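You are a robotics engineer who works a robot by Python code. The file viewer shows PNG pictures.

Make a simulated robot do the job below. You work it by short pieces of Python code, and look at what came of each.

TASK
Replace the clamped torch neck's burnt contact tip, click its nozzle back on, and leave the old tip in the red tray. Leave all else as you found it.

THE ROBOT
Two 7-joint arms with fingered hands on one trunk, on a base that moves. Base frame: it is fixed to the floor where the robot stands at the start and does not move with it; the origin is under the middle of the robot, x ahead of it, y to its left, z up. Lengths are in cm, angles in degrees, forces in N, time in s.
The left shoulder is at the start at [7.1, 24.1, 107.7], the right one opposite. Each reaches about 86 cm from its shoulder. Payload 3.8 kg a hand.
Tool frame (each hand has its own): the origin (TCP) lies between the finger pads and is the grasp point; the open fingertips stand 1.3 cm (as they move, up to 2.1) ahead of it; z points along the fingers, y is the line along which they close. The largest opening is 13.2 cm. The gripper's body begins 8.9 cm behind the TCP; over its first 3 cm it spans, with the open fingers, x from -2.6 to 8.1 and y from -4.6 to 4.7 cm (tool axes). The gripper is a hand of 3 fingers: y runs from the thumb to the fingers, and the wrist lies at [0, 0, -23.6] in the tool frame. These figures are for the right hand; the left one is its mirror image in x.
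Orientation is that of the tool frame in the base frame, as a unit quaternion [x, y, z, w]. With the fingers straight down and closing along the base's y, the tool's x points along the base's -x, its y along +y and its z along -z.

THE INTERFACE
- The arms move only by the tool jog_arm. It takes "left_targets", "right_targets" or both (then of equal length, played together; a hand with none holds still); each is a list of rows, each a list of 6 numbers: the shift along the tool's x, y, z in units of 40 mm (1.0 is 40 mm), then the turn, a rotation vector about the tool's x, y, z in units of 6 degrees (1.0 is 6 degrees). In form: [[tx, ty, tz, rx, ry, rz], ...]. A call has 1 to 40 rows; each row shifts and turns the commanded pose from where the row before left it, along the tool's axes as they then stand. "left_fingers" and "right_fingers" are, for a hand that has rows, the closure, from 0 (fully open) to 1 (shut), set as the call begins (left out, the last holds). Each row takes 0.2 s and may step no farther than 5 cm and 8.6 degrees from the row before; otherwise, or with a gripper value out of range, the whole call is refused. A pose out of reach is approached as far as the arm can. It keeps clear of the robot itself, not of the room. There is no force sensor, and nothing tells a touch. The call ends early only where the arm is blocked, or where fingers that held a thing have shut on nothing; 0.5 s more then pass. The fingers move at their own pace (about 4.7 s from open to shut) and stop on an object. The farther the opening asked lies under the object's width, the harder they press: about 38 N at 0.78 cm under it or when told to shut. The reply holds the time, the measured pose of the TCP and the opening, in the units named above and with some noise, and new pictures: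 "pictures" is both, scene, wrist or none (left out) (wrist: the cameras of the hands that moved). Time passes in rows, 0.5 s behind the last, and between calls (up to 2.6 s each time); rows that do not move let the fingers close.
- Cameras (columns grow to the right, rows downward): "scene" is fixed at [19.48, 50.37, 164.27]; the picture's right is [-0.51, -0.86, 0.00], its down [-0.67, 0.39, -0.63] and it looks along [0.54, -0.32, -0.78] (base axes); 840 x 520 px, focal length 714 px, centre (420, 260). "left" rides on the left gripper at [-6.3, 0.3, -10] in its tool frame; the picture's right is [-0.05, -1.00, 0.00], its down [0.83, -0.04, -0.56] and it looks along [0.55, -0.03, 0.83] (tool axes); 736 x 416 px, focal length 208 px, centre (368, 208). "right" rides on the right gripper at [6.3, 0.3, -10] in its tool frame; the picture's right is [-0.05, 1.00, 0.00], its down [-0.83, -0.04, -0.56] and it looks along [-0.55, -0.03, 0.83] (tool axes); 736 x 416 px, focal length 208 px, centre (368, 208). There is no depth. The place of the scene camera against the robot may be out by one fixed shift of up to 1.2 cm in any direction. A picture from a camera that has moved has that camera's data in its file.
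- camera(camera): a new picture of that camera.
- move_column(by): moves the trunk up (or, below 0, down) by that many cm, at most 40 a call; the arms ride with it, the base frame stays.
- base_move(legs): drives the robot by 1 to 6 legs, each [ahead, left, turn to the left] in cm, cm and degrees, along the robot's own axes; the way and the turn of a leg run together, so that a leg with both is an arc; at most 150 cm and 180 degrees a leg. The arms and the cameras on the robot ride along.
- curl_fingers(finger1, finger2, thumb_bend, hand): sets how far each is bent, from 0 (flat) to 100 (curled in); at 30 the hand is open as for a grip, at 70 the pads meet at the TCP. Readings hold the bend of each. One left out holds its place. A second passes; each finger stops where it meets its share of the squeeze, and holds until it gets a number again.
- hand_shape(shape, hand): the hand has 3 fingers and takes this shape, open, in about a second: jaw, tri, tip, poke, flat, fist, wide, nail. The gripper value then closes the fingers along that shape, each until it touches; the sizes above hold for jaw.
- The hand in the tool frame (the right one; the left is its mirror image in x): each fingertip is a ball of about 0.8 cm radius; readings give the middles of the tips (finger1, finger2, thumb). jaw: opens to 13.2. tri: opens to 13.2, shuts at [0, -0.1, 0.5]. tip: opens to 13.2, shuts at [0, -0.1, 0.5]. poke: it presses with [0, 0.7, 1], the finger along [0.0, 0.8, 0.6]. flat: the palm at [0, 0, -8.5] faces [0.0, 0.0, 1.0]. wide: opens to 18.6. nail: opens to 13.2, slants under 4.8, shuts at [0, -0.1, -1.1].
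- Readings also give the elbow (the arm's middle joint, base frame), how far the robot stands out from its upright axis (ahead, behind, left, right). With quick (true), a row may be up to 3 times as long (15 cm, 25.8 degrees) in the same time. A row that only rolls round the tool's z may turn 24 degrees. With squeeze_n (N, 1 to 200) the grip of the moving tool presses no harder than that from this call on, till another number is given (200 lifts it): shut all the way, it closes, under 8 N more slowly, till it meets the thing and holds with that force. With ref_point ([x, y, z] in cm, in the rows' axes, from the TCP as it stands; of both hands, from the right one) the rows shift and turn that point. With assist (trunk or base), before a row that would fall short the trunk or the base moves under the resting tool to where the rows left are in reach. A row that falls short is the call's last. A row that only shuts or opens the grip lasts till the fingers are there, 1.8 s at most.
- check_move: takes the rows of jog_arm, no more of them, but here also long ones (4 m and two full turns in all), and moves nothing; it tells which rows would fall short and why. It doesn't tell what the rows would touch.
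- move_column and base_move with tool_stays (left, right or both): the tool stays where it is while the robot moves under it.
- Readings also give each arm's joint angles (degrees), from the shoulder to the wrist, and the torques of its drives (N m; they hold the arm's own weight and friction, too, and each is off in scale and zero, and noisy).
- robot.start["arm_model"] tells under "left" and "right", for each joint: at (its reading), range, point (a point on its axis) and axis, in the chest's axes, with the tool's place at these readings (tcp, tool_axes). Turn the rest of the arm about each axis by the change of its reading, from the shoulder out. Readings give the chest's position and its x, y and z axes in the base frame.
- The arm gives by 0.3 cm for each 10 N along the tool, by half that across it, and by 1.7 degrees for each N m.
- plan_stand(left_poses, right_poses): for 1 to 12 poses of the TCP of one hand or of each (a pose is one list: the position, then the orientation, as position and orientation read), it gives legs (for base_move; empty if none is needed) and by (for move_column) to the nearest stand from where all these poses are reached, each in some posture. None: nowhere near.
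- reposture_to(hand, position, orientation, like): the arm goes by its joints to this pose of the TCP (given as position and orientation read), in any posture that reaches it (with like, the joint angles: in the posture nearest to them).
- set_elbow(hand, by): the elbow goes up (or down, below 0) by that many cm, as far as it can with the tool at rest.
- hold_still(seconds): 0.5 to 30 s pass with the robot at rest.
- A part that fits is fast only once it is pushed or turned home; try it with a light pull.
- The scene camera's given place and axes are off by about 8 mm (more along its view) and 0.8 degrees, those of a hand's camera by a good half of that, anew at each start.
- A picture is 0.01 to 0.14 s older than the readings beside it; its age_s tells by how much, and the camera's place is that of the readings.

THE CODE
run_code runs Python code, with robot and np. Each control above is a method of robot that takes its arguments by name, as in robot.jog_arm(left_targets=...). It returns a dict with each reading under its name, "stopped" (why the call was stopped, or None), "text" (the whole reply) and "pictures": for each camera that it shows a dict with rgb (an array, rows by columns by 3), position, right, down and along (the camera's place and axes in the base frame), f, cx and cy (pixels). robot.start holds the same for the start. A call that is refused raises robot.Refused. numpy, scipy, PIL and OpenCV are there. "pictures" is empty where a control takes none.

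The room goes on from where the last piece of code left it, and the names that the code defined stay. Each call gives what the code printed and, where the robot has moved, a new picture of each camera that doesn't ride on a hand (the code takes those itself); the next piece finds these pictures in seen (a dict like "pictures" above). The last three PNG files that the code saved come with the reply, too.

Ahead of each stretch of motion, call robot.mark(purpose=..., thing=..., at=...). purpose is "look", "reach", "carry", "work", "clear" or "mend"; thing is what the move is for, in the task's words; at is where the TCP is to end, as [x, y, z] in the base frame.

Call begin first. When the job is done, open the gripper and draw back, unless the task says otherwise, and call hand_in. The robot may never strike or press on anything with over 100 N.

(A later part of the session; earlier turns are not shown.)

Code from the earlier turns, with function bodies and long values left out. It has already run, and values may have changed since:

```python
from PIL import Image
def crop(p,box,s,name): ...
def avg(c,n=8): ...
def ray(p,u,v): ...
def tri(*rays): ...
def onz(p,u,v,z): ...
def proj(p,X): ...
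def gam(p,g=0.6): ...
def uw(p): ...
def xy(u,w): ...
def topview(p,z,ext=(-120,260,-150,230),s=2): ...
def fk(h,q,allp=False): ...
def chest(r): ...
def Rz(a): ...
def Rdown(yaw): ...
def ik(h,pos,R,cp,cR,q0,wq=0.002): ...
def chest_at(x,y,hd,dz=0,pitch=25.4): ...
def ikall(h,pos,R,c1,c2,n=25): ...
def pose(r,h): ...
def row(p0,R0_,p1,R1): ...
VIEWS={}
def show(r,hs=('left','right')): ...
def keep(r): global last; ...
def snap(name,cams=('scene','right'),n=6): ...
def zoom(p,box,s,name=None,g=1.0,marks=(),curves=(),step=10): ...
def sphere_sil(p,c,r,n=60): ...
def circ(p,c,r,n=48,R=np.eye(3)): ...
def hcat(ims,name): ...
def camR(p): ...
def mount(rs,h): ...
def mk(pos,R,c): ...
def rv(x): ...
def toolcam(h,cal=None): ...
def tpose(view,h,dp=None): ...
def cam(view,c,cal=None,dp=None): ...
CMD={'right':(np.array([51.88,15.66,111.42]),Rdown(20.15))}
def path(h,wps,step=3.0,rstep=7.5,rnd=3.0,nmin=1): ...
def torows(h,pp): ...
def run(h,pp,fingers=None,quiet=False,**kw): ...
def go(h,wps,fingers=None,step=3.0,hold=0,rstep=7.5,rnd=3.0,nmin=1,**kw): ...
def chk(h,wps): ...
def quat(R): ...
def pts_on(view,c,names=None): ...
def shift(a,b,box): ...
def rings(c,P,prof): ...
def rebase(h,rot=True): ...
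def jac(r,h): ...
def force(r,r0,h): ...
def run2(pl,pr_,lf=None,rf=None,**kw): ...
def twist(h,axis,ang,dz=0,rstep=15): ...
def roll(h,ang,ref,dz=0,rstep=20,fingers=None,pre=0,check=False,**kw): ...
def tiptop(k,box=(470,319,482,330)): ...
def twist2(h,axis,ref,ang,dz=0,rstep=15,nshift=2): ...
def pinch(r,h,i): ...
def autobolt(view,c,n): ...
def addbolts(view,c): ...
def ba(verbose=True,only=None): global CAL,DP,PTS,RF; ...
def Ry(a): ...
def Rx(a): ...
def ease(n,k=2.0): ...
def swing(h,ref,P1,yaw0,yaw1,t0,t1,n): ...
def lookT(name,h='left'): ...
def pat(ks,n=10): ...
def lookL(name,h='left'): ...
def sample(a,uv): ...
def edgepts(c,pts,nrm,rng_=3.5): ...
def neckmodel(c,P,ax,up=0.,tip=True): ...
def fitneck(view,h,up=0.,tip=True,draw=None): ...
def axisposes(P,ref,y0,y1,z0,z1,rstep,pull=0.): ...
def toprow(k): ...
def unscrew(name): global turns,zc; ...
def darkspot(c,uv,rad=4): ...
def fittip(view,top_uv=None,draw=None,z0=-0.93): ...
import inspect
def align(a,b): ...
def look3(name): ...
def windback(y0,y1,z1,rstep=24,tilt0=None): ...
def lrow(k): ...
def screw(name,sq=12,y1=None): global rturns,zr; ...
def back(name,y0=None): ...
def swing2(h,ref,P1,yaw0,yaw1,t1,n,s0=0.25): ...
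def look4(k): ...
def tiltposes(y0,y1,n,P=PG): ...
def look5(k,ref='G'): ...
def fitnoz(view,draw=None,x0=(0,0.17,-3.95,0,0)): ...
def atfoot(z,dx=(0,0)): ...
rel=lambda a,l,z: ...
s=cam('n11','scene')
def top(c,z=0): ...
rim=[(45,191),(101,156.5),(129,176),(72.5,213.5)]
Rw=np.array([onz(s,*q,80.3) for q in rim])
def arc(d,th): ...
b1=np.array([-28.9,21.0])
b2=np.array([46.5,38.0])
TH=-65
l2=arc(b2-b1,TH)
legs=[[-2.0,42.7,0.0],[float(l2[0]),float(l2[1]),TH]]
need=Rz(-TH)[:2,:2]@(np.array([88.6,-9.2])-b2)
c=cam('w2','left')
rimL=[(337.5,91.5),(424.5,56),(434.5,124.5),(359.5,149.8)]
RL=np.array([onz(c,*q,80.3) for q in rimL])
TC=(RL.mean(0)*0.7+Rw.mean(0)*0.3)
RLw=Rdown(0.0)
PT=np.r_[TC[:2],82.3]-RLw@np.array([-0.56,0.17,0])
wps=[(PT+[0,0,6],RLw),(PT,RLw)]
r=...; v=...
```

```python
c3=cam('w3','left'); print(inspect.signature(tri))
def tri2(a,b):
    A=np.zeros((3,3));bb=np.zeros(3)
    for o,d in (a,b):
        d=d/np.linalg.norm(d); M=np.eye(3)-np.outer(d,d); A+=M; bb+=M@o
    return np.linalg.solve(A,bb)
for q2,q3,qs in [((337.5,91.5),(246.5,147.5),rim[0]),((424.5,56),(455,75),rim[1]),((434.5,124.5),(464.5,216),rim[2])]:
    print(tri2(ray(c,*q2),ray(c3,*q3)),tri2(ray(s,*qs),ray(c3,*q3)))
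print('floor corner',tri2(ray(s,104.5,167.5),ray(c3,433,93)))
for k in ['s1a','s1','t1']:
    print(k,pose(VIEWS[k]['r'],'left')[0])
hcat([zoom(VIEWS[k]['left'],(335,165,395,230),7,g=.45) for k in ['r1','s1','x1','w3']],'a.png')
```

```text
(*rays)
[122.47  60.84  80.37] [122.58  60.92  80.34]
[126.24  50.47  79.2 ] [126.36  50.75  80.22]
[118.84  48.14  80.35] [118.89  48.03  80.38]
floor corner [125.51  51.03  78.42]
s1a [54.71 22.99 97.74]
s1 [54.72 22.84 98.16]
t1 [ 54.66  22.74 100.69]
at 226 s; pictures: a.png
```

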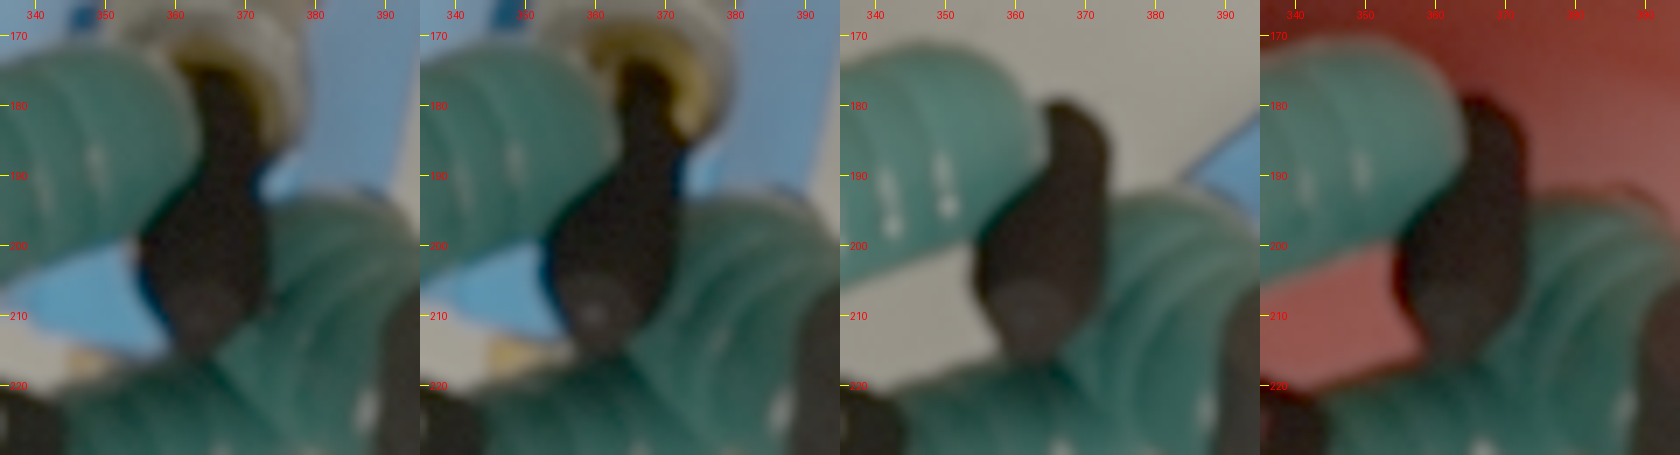

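```python
PD=np.r_[CMD['left'][0][:2]+[-0.1,0],80.68]
robot.mark(purpose='carry',thing='old contact tip',at=[float(x) for x in PD])
r0=last
r=go('left',[(PD,None)],step=0.5); print('force',force(r,r0,'left'))
snap('w4',('left',))
robot.mark(purpose='clear',thing='old contact tip',at=[float(x) for x in PD])
r=run('left',[CMD['left']],fingers=0.76)
v=snap('w5',('scene','left'))
hcat([zoom(VIEWS[k]['left'],(230,60,490,290),3,g=.5,step=50) for k in ['w4','w5']],'a.png')
```

```text
t 227.7 stopped None base [65.15, 83.84, -45.3] chest [67.59, 81.05, 108.72]
left [120.14  54.32  80.95] yaw,tilt y,x [ 0.11 -0.11  0.23] gap 0.04 tip [68.0, 74.0, 70.0] [[-1.19, 1.13, 0.48], [1.24, 0.09, 0.15], [0.03, -0.76, 0.39]]
   q [111.9, 55.3, -92.2, 78.6, -80.6, 74.7, 1.9] tau [15.76, 3.77, 5.94, -1.01, 0.01, 0.02, 0.0]
   cmd [119.99  54.29  80.68] err [0.15 0.03 0.27]
force [-0.01 -0.31 -1.18]
t 229.2 stopped None base [65.15, 83.84, -45.3] chest [67.59, 81.05, 108.72]
left [120.13  54.32  80.96] yaw,tilt y,x [ 0.11 -0.11  0.23] gap 3.22 tip [60.0, 61.0, 60.0] [[-1.18, 2.4, 0.53], [1.21, 2.33, 0.58], [0.03, -2.52, 0.43]]
   q [111.9, 55.3, -92.2, 78.6, -80.6, 74.7, 1.9] tau [16.02, 4.28, 5.82, -0.81, -0.06, 0.01, 0.06]
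   cmd [119.99  54.29  80.68] err [0.14 0.03 0.28]
at 229 s; pictures: scene, a.png
```

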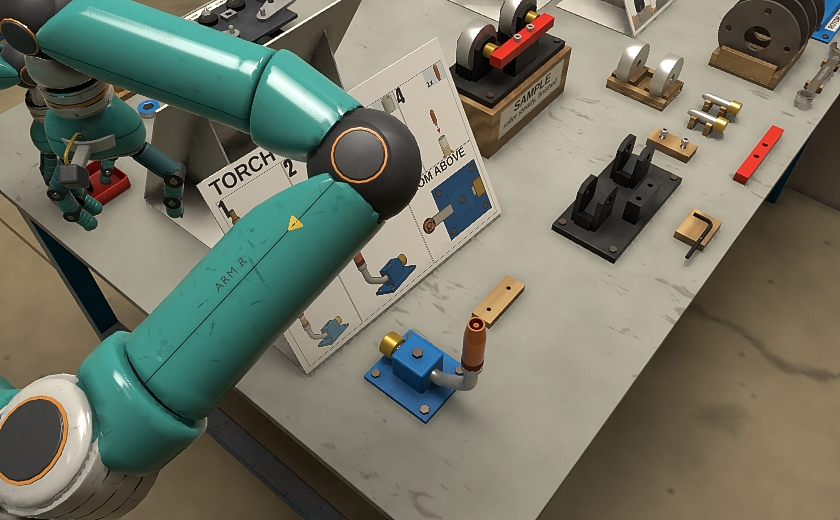

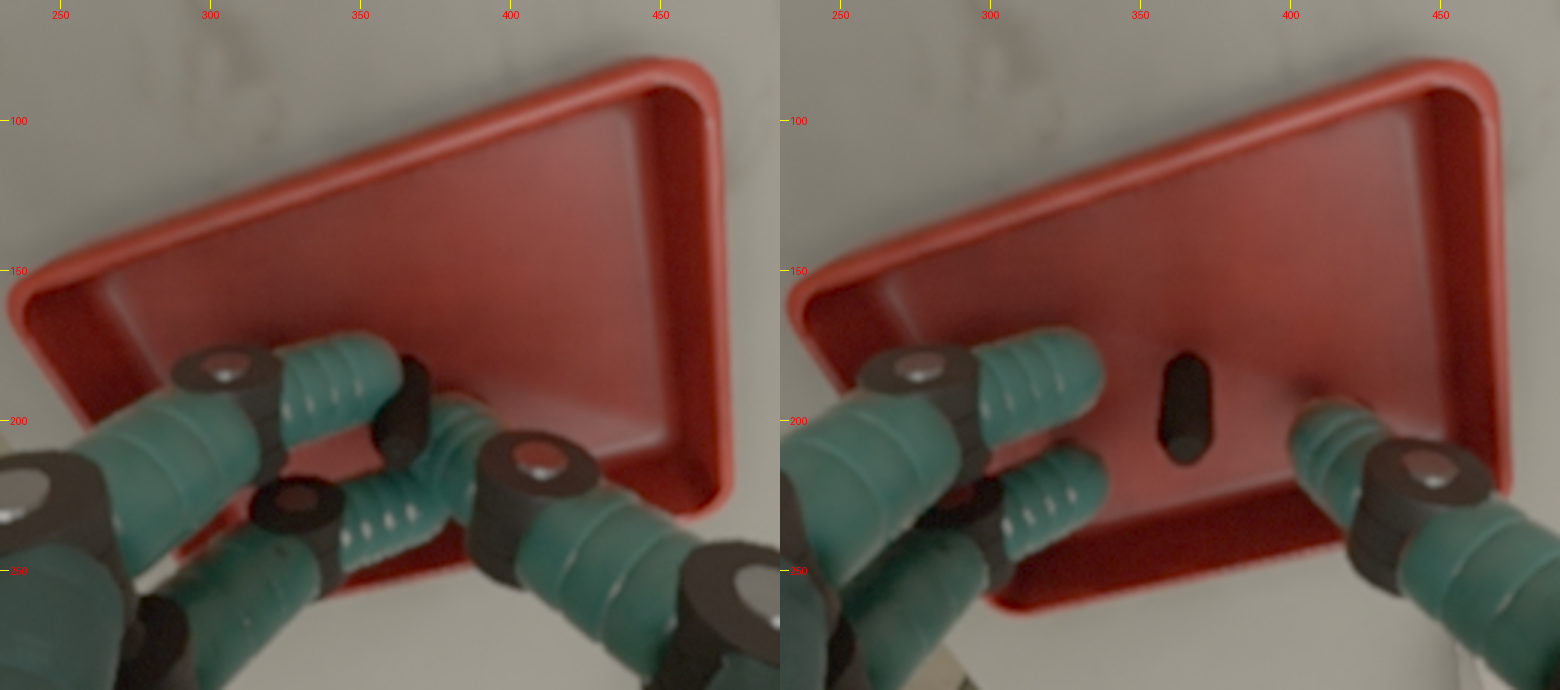

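```python
PE=np.r_[xy(84,4),100.0]
wps=[(PD+[0,0,8],RLw),(PE,Rdown(-10))]
chk('left',wps)
robot.mark(purpose='clear',thing='old contact tip',at=[float(x) for x in PE])
r=go('left',wps,fingers=0.45,step=2.6)
v=snap('w6',('scene','left','right'))
Image.fromarray(np.clip(gam(v['left'],.5),0,255).astype(np.uint8)).resize((1472,832),Image.BICUBIC).save('b.png')
a=VIEWS['0']['scene']['rgb'].astype(float); b=v['scene']['rgb'].astype(float)
g=np.median(b[400:500,400:520])/np.median(a[400:500,400:520])
hcat([Image.fromarray(a.astype(np.uint8)),Image.fromarray(np.clip(np.abs(b-a)*3,0,255).astype(np.uint8))],'a.png')
hcat([zoom(VIEWS[k]['scene'],(450,305,500,395),8,g=.8) for k in ['0','w6']],'c.png')
```

```text
every row is in reach
left fingertips at the last pose, as now bent (base frame): [[113.6, 67.9, 99.6], [111.2, 68.2, 99.6], [111.5, 63.2, 99.6]]
t 232.0 stopped None base [65.15, 83.84, -45.3] chest [67.58, 81.17, 108.85]
left [111.92  65.77 100.17] yaw,tilt y,x [-9.98 -0.1  -0.12] gap 7.16 tip [48.0, 48.0, 48.0] [[-1.27, 4.38, 0.44], [1.18, 4.38, 0.55], [0.02, -4.47, 0.36]]
   q [128.7, 78.4, -82.4, 111.4, -68.2, 92.5, 6.6] tau [11.48, 0.87, 5.74, -1.99, 0.03, 0.11, 0.0]
   cmd [111.91  65.72 100.  ] err [0.01 0.05 0.17]
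at 232 s; pictures: scene, b.png, a.png, c.png
```

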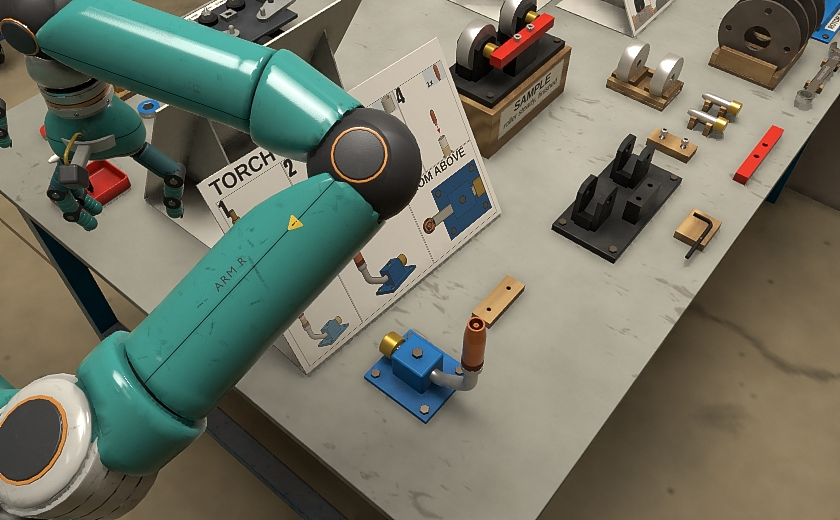

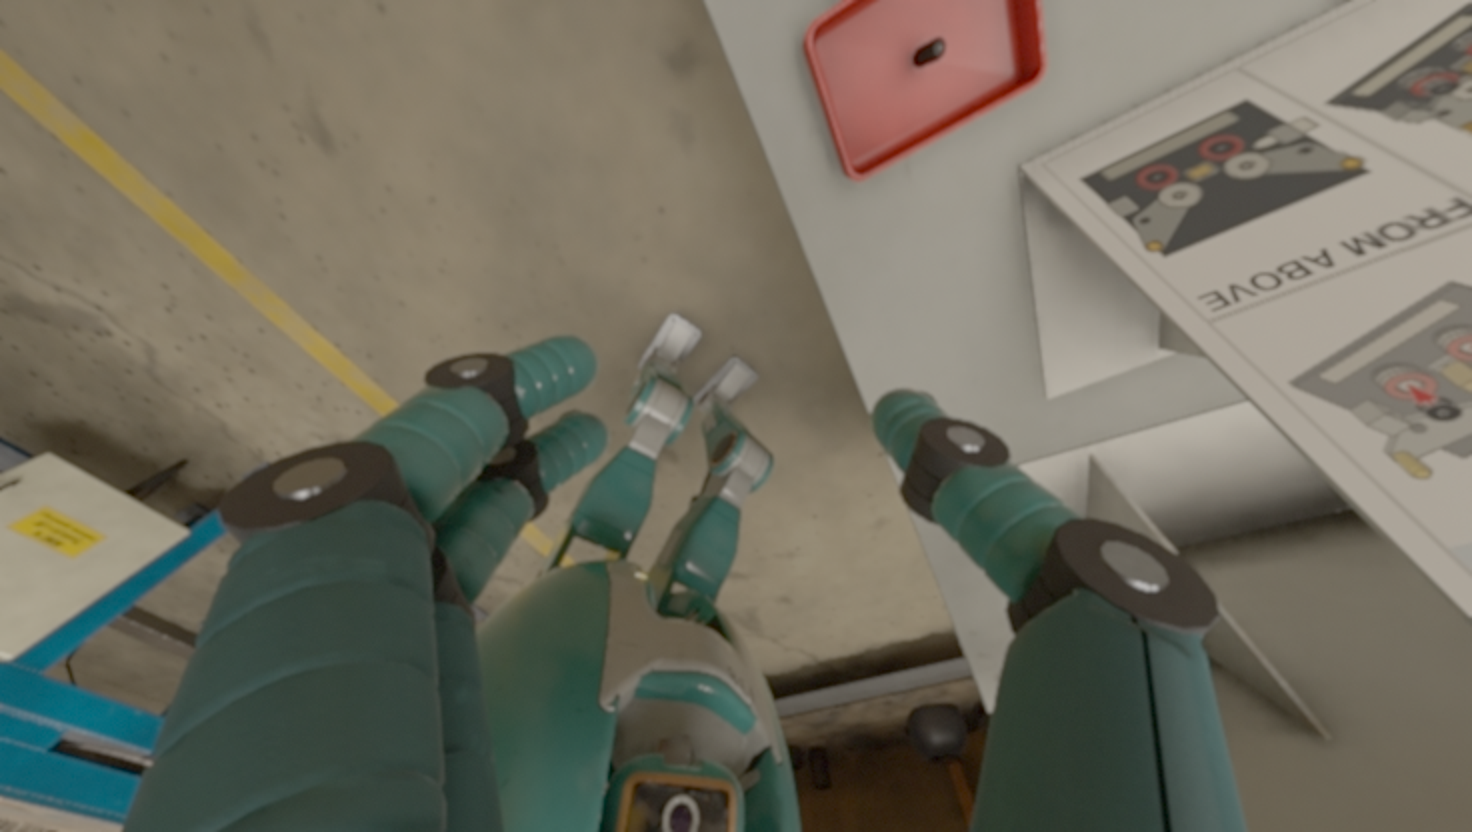

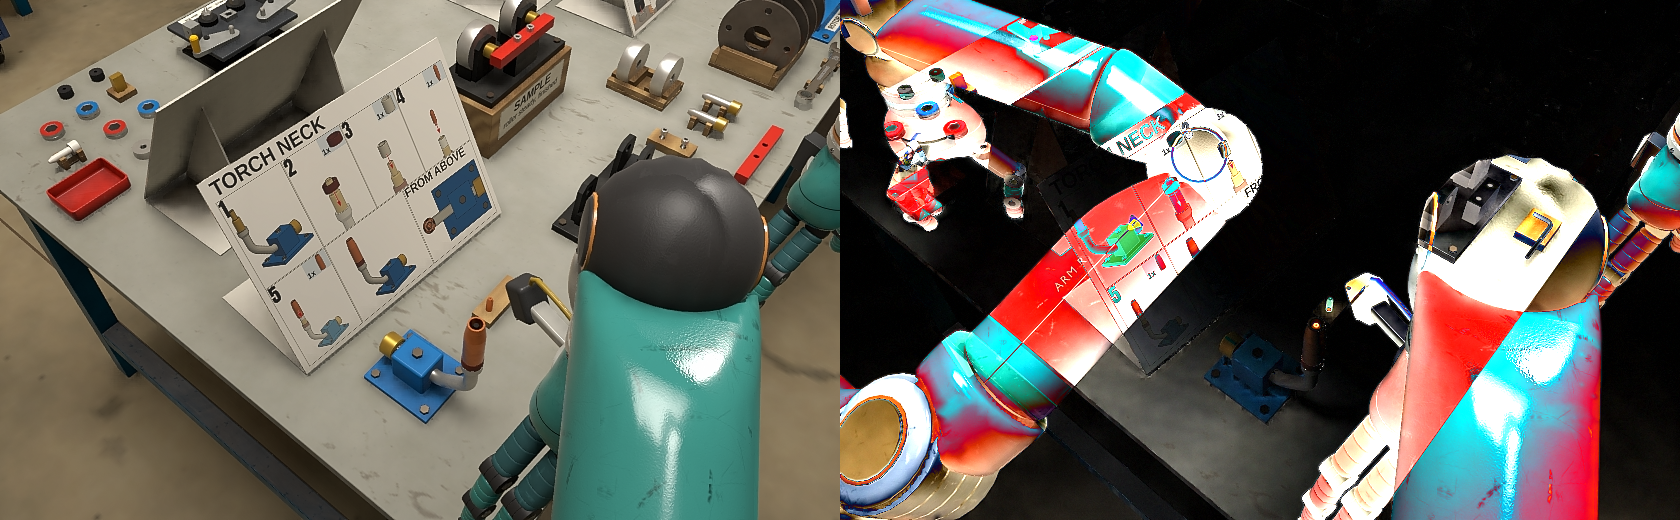

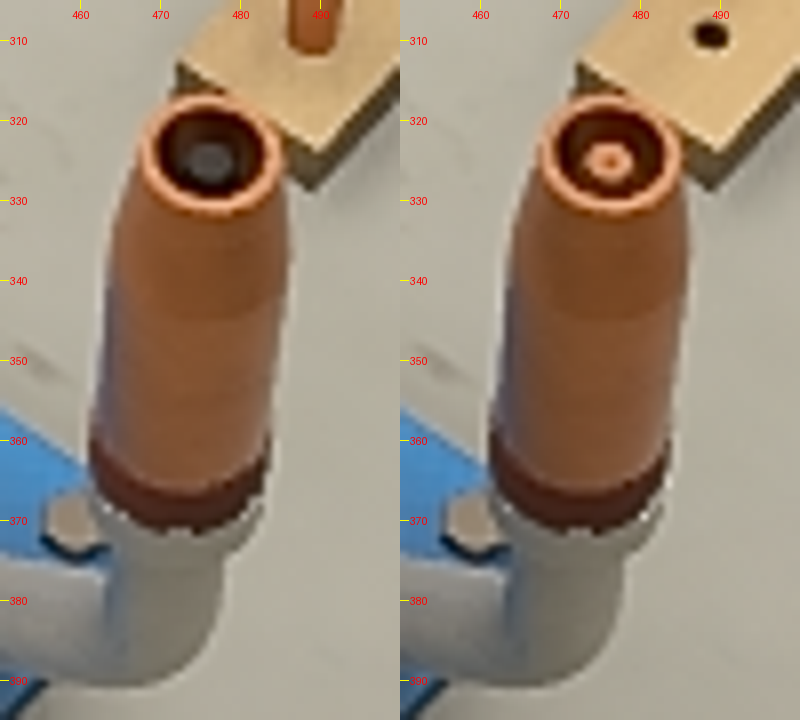

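Request:
hand_in()

```text
Handed in.
```

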